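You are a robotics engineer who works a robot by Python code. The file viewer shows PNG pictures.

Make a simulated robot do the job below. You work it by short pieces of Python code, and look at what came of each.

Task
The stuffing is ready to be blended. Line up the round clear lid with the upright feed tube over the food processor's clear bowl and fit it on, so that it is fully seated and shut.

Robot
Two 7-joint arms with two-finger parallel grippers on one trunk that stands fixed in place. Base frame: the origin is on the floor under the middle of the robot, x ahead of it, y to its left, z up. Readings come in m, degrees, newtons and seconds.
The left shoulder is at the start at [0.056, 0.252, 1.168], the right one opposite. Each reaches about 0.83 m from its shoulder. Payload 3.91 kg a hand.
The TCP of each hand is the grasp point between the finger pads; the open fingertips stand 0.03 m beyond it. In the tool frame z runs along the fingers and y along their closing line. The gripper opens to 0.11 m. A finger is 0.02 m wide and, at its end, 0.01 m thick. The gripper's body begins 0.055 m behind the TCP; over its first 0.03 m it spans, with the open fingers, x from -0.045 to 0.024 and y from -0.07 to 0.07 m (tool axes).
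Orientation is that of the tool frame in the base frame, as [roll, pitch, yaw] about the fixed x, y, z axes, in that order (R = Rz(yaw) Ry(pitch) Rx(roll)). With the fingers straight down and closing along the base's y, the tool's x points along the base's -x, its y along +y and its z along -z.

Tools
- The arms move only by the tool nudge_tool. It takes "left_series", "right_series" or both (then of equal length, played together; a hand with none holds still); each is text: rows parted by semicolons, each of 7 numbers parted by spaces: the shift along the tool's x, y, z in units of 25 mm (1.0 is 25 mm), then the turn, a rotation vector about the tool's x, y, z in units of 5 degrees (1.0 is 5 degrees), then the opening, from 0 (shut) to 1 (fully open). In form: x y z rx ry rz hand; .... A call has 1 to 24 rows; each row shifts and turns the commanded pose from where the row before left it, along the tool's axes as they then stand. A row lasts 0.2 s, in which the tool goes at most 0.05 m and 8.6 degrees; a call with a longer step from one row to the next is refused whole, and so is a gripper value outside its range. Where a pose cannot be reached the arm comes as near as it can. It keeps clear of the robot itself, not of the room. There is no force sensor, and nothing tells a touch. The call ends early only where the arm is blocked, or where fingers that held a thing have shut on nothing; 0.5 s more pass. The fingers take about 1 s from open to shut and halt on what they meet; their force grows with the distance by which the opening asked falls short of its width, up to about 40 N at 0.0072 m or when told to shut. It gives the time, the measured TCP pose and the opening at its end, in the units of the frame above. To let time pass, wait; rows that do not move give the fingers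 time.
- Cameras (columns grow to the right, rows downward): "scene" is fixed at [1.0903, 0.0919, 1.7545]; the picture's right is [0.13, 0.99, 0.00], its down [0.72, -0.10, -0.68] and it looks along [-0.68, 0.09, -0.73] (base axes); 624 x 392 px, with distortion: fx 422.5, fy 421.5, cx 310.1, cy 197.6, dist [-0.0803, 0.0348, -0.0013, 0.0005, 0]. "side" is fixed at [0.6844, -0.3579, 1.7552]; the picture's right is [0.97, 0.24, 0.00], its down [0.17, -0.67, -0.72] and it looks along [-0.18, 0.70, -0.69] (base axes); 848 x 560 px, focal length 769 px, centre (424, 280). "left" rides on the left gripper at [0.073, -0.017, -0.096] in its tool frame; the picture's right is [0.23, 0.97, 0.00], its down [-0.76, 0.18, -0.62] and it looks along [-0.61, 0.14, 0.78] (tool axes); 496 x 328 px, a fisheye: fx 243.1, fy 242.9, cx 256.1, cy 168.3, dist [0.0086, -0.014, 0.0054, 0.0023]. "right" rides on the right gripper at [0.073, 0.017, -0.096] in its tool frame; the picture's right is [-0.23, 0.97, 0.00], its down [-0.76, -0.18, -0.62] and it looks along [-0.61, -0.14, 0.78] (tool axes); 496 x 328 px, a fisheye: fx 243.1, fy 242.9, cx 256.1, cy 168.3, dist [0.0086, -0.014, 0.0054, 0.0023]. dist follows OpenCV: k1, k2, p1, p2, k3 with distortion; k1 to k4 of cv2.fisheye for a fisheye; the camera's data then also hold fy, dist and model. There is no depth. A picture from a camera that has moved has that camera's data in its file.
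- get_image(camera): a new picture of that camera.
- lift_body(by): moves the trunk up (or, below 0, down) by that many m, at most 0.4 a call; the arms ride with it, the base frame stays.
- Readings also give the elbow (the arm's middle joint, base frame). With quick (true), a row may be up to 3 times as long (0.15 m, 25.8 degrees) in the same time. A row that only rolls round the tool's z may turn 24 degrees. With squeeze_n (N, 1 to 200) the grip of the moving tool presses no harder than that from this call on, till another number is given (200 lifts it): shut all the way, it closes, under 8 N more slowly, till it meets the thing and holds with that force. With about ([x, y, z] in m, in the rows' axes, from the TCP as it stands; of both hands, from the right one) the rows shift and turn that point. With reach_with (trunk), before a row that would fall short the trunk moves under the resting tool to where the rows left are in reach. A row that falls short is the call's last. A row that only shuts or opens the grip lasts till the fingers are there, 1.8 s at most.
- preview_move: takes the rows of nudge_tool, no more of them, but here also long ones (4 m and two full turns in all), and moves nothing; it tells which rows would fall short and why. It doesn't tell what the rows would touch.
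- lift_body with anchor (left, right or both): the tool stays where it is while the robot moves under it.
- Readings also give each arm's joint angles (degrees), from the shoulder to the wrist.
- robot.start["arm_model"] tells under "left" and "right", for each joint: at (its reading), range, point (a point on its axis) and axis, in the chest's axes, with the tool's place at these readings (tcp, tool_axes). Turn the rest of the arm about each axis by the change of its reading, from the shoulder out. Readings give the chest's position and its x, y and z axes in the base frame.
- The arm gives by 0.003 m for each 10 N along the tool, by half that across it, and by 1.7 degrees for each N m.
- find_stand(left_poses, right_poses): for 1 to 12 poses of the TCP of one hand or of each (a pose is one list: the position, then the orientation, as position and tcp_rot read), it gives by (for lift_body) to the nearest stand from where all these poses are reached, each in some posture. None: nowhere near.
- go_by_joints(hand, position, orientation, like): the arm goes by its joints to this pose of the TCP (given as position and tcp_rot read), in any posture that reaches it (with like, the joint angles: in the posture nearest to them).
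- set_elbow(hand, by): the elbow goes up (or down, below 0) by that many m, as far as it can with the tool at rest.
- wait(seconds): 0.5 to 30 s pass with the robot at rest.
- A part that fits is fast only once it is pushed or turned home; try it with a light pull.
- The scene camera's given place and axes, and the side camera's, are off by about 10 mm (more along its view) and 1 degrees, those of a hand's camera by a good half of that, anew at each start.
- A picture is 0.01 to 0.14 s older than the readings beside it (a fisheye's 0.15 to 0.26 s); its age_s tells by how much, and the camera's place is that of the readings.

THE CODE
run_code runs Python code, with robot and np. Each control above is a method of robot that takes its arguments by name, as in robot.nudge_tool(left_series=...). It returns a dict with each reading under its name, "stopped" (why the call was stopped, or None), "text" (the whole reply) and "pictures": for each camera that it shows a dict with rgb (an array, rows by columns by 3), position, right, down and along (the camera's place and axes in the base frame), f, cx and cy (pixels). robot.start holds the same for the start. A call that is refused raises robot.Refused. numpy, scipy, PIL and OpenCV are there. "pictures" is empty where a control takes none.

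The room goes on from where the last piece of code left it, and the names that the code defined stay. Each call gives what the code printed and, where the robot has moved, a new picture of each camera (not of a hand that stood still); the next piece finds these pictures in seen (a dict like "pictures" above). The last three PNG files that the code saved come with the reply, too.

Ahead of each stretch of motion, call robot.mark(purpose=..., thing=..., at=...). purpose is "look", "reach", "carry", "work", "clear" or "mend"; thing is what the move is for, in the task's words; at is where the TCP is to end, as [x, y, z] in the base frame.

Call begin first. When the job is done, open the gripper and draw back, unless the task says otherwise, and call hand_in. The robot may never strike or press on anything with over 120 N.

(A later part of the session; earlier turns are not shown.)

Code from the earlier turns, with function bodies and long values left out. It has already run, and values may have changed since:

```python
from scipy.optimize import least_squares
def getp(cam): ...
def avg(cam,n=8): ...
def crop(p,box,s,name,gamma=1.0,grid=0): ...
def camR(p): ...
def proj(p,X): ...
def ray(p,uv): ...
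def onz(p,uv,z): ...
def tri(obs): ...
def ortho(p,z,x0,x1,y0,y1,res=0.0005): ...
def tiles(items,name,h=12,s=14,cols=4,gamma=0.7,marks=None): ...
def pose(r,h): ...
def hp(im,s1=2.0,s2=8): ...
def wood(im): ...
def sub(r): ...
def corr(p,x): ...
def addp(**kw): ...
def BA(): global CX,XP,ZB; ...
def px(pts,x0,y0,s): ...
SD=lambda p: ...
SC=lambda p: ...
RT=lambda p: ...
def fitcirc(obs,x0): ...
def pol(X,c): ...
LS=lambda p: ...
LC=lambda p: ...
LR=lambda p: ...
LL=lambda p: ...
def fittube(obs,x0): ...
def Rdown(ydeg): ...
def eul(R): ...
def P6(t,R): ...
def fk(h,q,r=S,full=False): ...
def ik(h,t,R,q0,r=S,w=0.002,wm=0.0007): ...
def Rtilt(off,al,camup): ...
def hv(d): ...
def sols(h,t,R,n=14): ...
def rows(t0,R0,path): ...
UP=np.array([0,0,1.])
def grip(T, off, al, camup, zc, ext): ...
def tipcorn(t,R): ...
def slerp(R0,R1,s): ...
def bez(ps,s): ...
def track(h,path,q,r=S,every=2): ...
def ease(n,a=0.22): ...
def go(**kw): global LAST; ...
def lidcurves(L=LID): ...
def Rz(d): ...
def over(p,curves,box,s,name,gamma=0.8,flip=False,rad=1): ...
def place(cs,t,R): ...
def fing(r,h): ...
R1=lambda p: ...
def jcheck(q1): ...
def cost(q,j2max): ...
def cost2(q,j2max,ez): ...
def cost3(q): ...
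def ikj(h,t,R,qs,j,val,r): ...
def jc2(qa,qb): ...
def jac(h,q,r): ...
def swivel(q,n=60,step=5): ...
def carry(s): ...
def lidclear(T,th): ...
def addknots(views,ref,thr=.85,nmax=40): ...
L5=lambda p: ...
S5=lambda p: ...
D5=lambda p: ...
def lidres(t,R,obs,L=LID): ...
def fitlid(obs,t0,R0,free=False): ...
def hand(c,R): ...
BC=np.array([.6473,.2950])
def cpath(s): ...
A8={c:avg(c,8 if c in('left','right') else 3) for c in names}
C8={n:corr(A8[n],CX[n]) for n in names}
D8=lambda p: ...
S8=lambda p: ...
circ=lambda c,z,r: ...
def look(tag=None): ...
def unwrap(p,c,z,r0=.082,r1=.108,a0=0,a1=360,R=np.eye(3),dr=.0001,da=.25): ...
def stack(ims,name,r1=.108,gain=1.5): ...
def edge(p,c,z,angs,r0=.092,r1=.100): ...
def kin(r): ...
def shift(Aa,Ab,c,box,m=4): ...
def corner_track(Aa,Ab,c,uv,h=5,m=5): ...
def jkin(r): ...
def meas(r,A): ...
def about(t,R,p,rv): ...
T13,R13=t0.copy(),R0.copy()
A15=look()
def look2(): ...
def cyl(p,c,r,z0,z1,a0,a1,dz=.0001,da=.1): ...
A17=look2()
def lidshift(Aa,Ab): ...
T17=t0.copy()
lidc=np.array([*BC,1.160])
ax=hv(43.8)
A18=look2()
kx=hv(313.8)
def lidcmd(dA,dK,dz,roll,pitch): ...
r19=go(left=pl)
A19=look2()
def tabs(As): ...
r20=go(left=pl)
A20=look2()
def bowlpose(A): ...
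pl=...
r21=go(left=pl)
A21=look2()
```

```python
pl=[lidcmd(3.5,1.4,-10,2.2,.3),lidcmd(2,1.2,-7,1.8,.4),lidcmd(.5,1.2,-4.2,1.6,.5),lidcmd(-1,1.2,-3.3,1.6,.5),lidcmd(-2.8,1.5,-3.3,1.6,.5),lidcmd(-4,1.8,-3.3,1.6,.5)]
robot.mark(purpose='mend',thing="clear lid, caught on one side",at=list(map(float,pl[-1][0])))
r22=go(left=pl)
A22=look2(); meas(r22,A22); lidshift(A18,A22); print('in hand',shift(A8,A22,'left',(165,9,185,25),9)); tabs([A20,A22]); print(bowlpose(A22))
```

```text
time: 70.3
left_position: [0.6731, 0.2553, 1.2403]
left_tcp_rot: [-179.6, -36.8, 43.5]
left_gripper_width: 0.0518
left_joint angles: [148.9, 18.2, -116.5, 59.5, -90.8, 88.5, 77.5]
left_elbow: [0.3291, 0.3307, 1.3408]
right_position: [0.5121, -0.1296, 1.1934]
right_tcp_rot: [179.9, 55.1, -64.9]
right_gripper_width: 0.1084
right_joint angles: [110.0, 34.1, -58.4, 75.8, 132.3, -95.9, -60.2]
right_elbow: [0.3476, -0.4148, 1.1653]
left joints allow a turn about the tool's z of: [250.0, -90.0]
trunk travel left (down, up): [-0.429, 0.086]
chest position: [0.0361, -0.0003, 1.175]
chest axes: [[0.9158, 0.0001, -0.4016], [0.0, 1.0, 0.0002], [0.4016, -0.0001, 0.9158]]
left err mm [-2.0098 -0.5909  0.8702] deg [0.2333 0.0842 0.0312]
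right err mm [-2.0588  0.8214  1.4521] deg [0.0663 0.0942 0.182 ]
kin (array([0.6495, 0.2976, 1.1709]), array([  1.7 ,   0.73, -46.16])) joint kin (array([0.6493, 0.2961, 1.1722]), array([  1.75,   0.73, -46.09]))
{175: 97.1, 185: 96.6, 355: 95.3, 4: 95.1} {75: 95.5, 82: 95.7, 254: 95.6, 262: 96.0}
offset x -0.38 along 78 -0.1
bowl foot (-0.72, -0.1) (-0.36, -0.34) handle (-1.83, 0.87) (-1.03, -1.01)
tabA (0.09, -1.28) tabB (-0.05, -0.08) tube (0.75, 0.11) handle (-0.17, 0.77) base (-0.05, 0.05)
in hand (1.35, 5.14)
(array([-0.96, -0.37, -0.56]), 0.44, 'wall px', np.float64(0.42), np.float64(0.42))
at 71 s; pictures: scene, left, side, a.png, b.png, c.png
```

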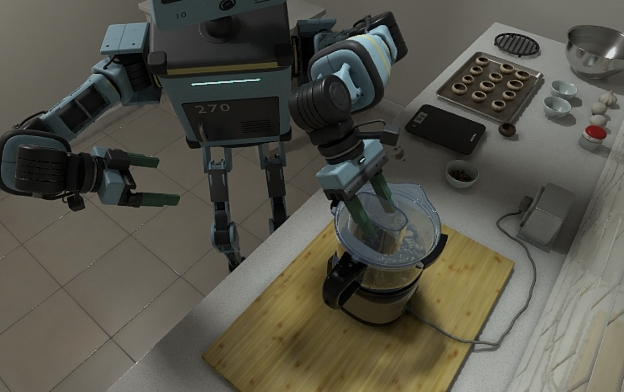

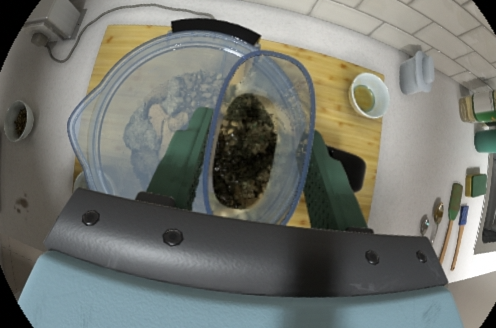

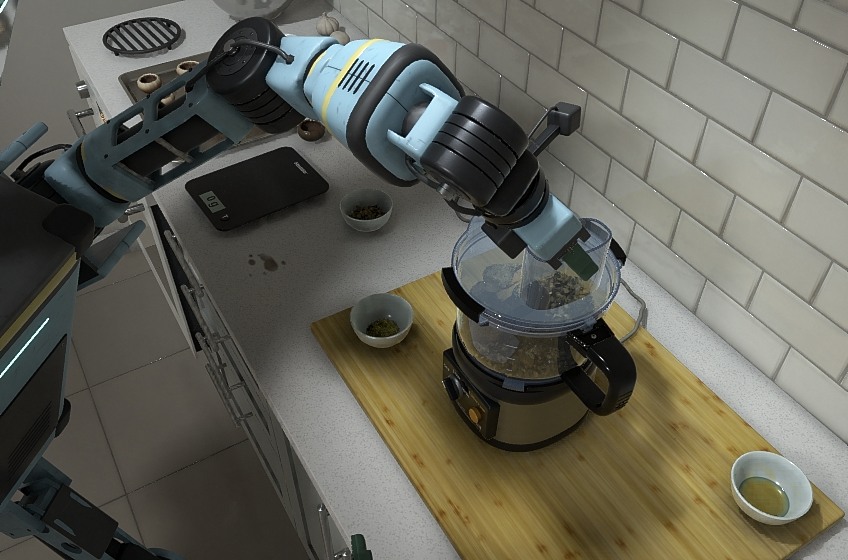

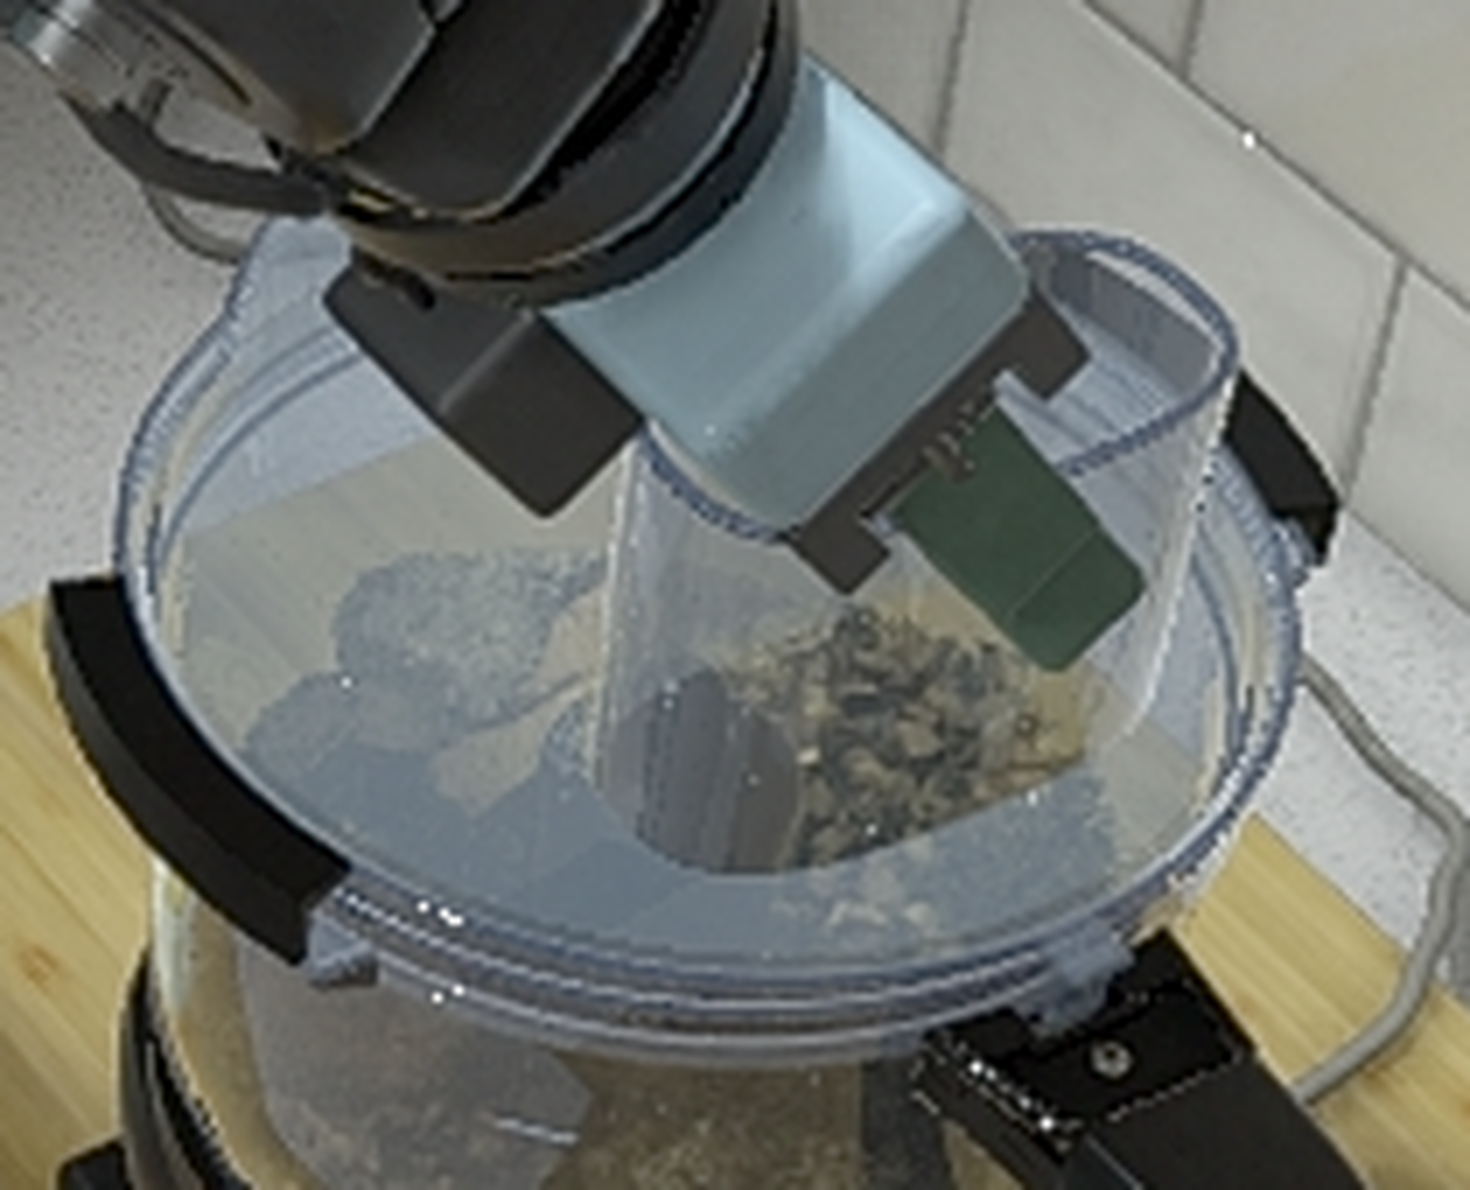

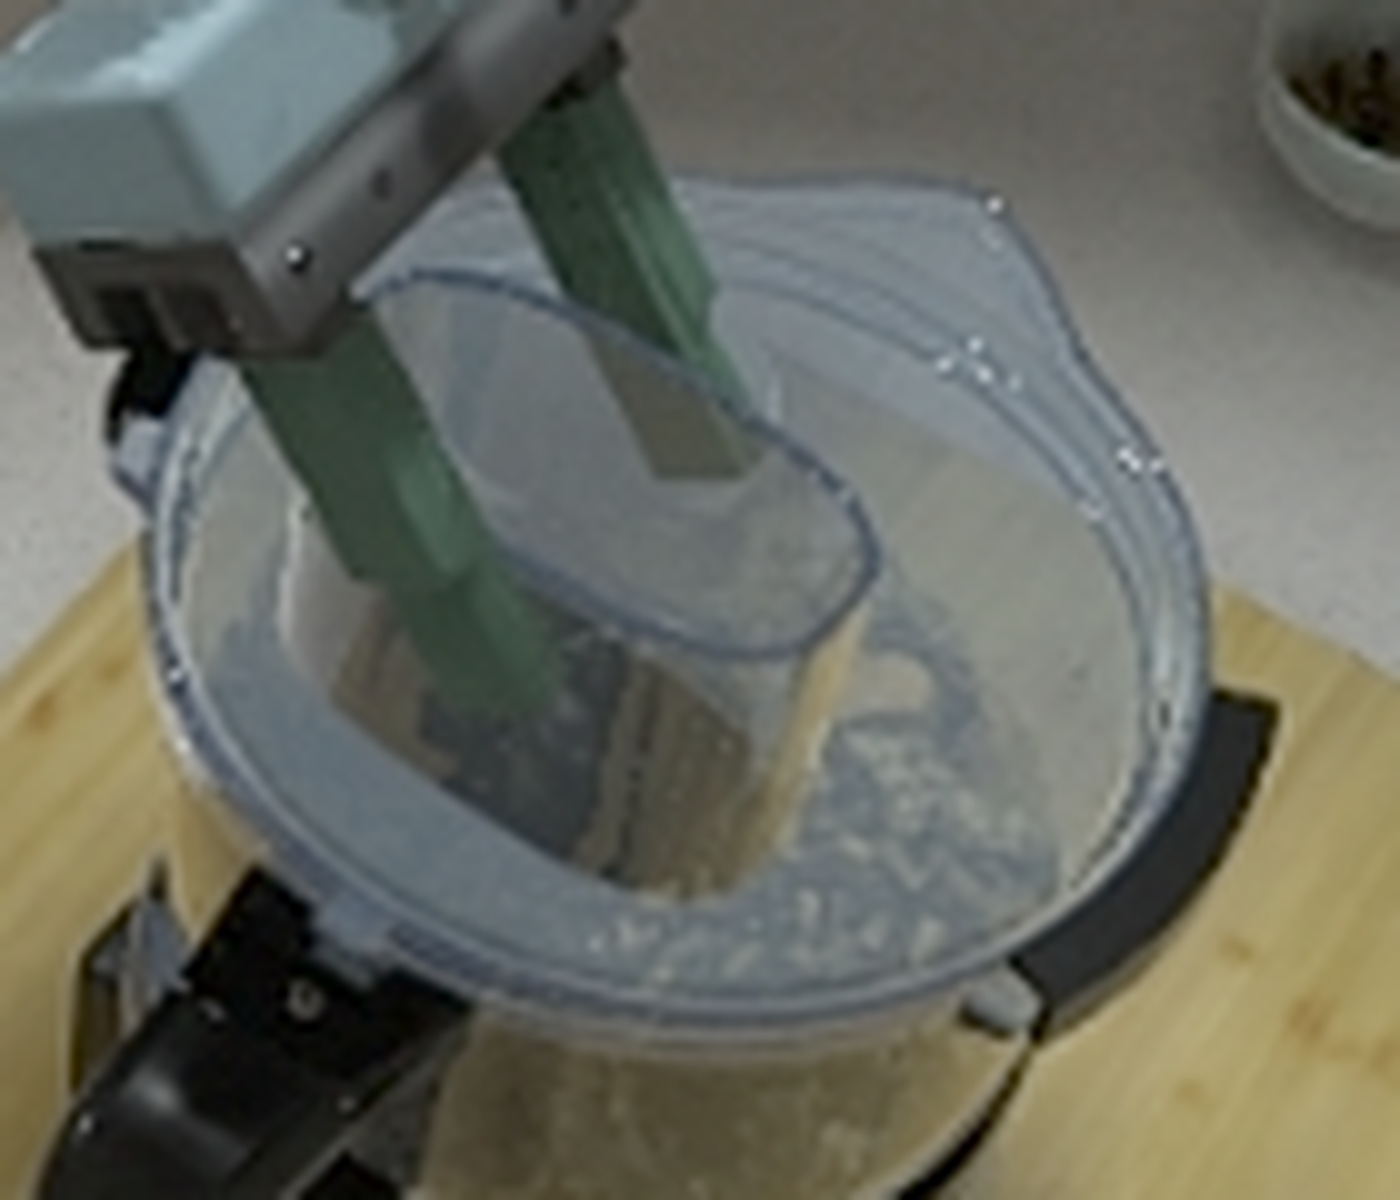

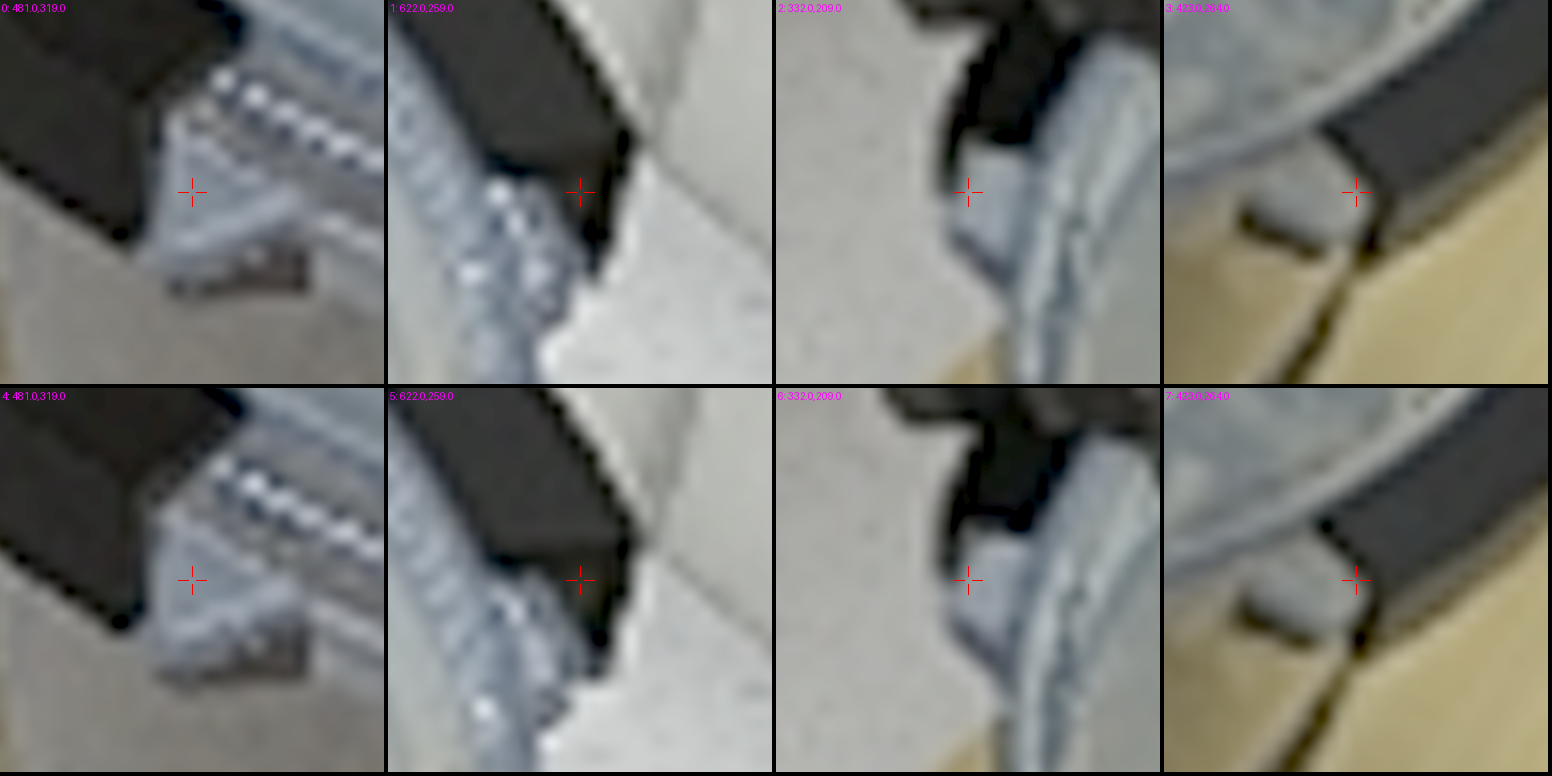

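```python
import inspect
A=look2()
print(A.keys())
```

```text
dict_keys(['scene', 'side', 'left', 'right'])
at 71 s; pictures: a.png, b.png, c.png
```

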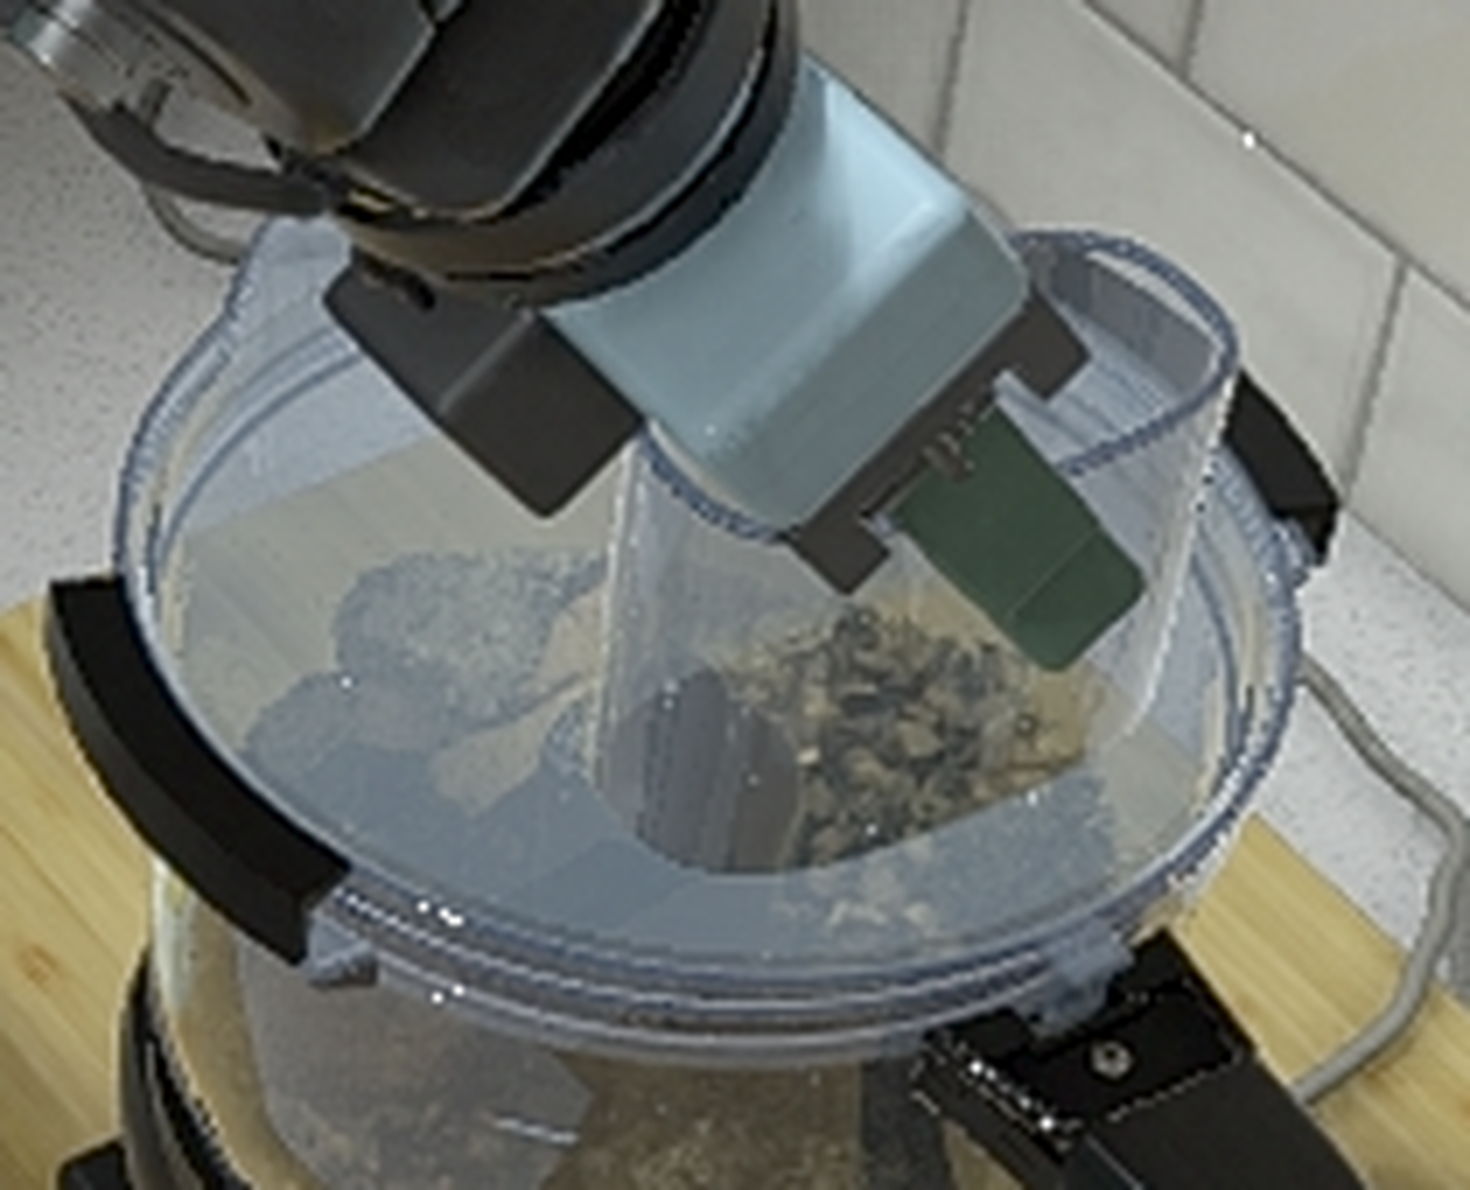

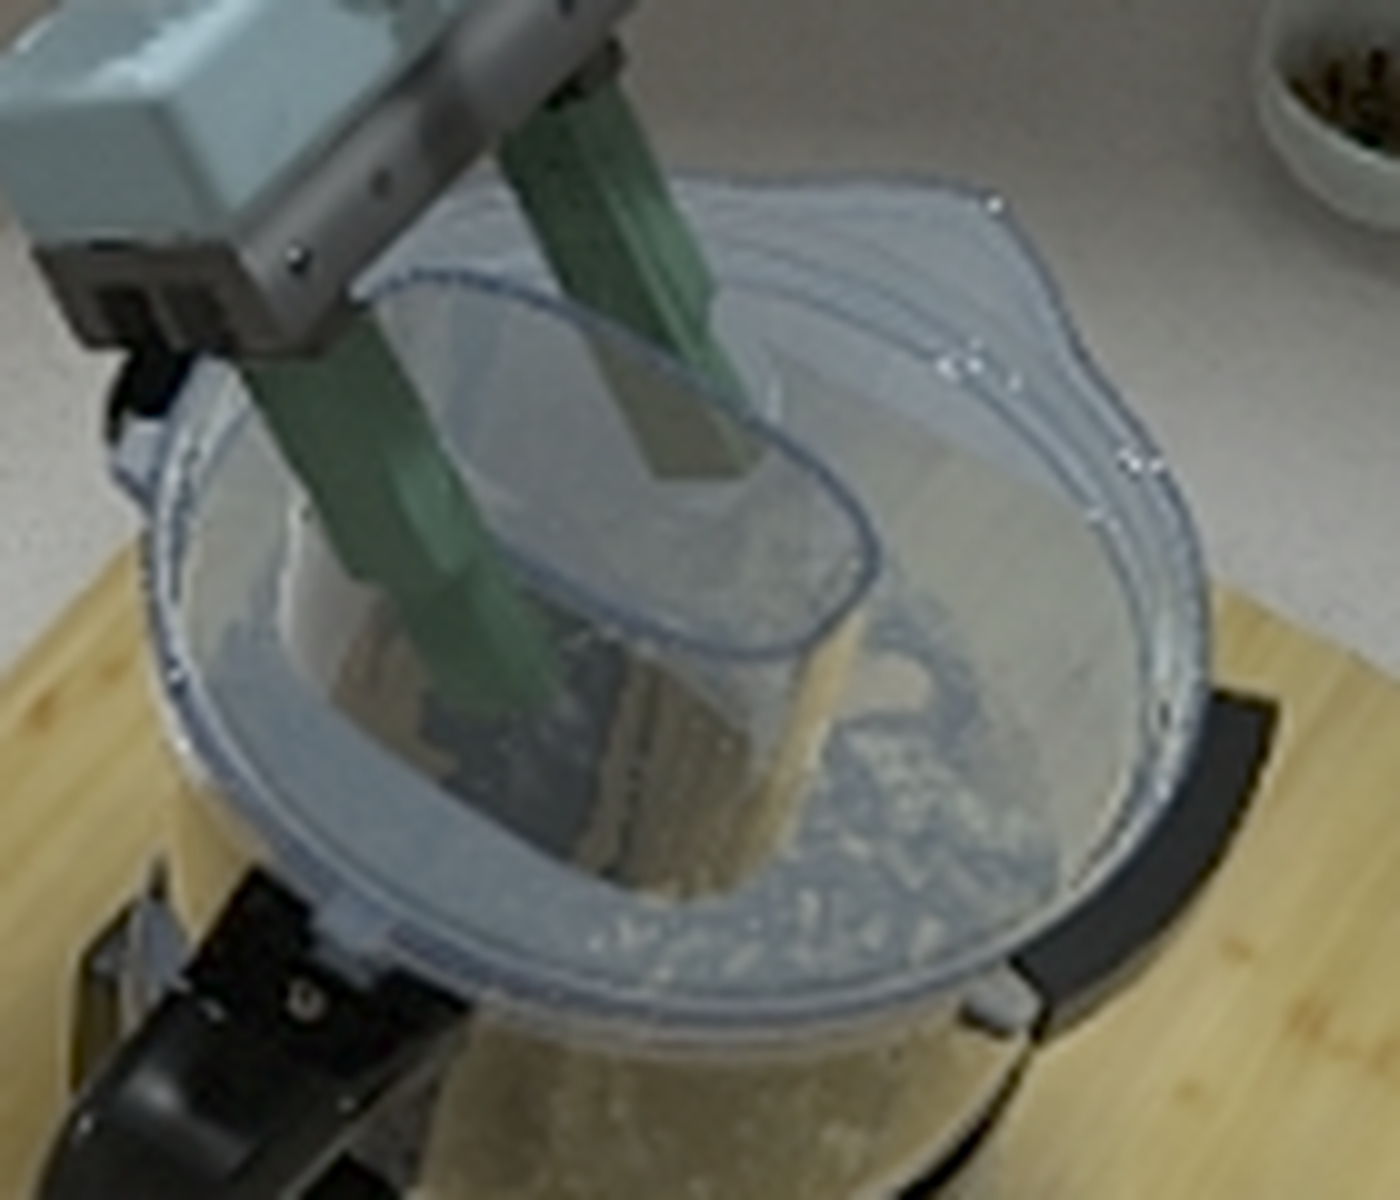

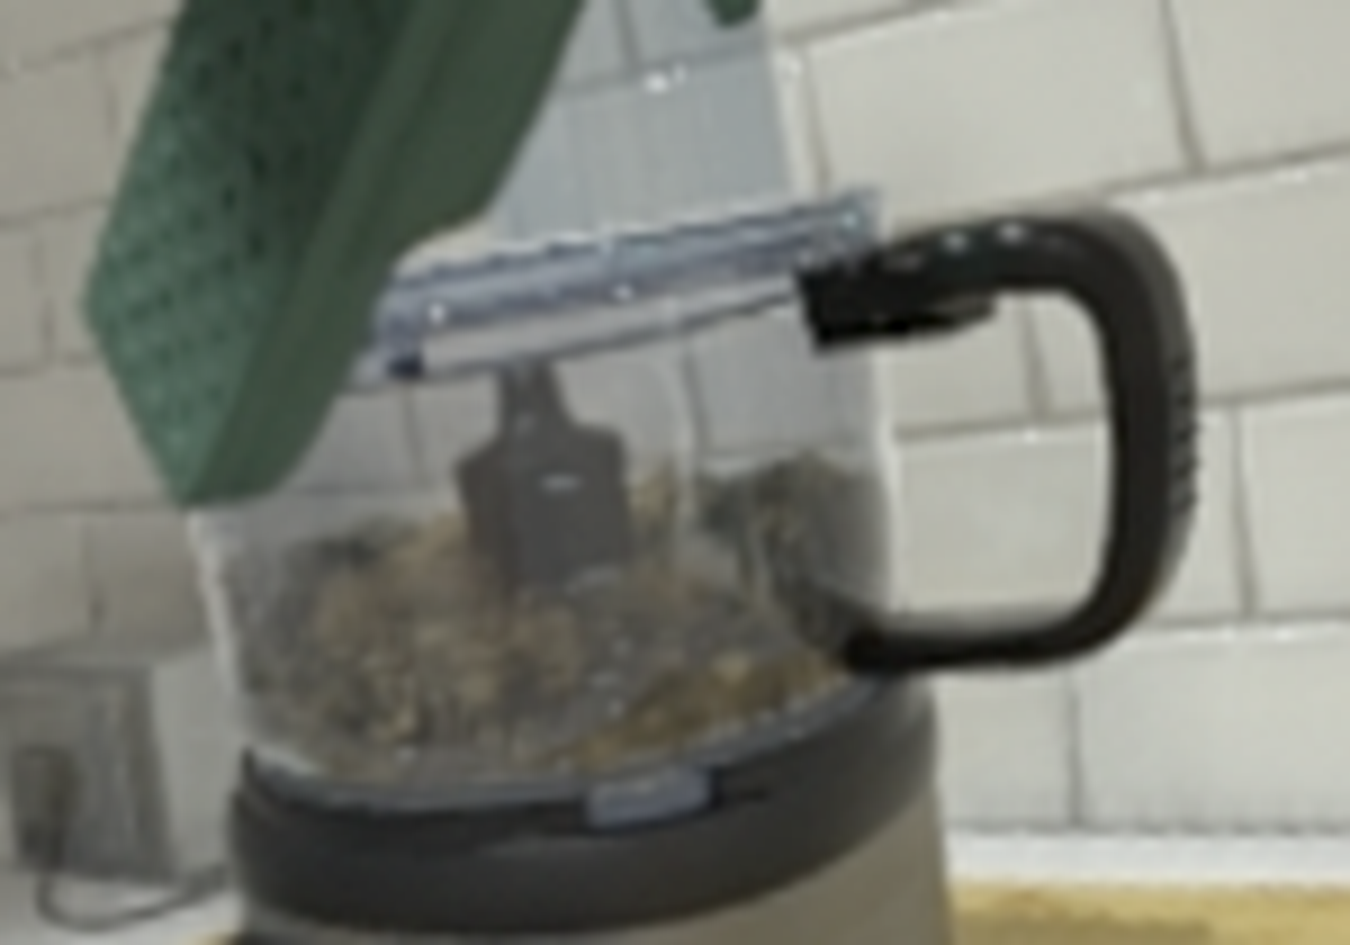

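```python
from PIL import Image
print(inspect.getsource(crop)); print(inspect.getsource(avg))
Image.fromarray(np.uint8(A['left']['rgb'])).resize((1488,984),Image.LANCZOS).save('a.png')
S0=robot.start['pictures']
print(S0.keys())
Image.fromarray(np.uint8(S0['side']['rgb'])).resize((1696,1120),Image.LANCZOS).save('b.png')
crop(S0['side'],(435,185,665,425),6,'c.png',0.75)
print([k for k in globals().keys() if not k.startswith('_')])
```

```text
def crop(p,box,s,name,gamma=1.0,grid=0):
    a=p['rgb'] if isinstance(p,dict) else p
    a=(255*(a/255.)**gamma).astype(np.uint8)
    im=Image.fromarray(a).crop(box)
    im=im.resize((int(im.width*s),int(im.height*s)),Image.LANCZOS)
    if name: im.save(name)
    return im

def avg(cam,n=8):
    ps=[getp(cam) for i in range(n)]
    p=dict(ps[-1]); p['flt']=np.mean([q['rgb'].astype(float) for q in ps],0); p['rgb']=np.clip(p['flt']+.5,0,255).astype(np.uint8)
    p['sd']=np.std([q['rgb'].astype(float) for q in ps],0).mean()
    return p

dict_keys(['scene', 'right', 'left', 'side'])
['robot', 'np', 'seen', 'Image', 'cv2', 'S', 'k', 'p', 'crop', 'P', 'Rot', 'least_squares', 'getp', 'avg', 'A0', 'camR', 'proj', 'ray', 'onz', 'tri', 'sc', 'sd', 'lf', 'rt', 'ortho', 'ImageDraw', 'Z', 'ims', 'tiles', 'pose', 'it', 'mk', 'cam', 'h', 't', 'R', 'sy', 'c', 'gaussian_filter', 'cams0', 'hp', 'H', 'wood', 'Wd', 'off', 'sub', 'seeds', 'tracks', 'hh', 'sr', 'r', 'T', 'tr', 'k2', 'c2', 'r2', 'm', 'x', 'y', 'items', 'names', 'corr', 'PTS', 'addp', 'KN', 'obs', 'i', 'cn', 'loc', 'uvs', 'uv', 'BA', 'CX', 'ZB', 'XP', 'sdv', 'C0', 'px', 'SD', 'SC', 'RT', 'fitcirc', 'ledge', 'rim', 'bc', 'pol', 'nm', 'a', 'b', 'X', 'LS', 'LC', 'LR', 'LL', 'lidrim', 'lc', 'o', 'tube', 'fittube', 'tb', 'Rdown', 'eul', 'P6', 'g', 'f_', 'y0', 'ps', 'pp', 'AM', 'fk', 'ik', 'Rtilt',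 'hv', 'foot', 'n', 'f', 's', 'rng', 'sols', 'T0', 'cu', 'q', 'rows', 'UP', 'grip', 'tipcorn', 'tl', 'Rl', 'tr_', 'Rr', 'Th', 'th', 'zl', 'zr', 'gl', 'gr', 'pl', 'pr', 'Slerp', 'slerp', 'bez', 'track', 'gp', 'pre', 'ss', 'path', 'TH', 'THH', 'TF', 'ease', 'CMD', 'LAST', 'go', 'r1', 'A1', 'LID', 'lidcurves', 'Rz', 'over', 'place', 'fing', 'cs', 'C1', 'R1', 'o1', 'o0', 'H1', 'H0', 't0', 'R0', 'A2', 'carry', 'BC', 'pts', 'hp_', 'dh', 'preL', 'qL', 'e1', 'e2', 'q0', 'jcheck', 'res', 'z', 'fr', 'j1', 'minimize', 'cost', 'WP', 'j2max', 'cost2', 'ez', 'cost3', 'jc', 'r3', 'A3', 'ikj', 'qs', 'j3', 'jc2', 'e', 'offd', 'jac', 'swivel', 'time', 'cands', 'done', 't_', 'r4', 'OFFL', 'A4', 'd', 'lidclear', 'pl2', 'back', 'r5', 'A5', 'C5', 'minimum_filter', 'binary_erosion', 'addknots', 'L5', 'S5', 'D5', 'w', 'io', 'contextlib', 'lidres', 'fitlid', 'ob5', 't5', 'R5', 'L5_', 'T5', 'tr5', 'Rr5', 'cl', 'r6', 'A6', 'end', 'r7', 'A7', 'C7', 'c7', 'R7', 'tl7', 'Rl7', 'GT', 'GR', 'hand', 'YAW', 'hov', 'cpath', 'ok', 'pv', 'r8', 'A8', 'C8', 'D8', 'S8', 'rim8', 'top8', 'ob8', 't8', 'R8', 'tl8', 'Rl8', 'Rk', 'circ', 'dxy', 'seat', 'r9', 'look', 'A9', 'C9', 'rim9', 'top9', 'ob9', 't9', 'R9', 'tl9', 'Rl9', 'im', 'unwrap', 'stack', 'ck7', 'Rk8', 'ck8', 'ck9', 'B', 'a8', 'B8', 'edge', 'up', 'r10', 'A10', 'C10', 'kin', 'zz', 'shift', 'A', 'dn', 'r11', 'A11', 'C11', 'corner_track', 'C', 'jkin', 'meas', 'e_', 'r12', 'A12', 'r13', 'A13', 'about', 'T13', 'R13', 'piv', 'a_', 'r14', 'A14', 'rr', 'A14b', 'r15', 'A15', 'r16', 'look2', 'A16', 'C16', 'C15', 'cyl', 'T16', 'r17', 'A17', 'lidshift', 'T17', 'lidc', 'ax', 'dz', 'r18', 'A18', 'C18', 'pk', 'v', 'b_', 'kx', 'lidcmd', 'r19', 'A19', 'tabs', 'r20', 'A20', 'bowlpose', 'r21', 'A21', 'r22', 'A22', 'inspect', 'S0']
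at 71 s; pictures: a.png, b.png, c.png
```

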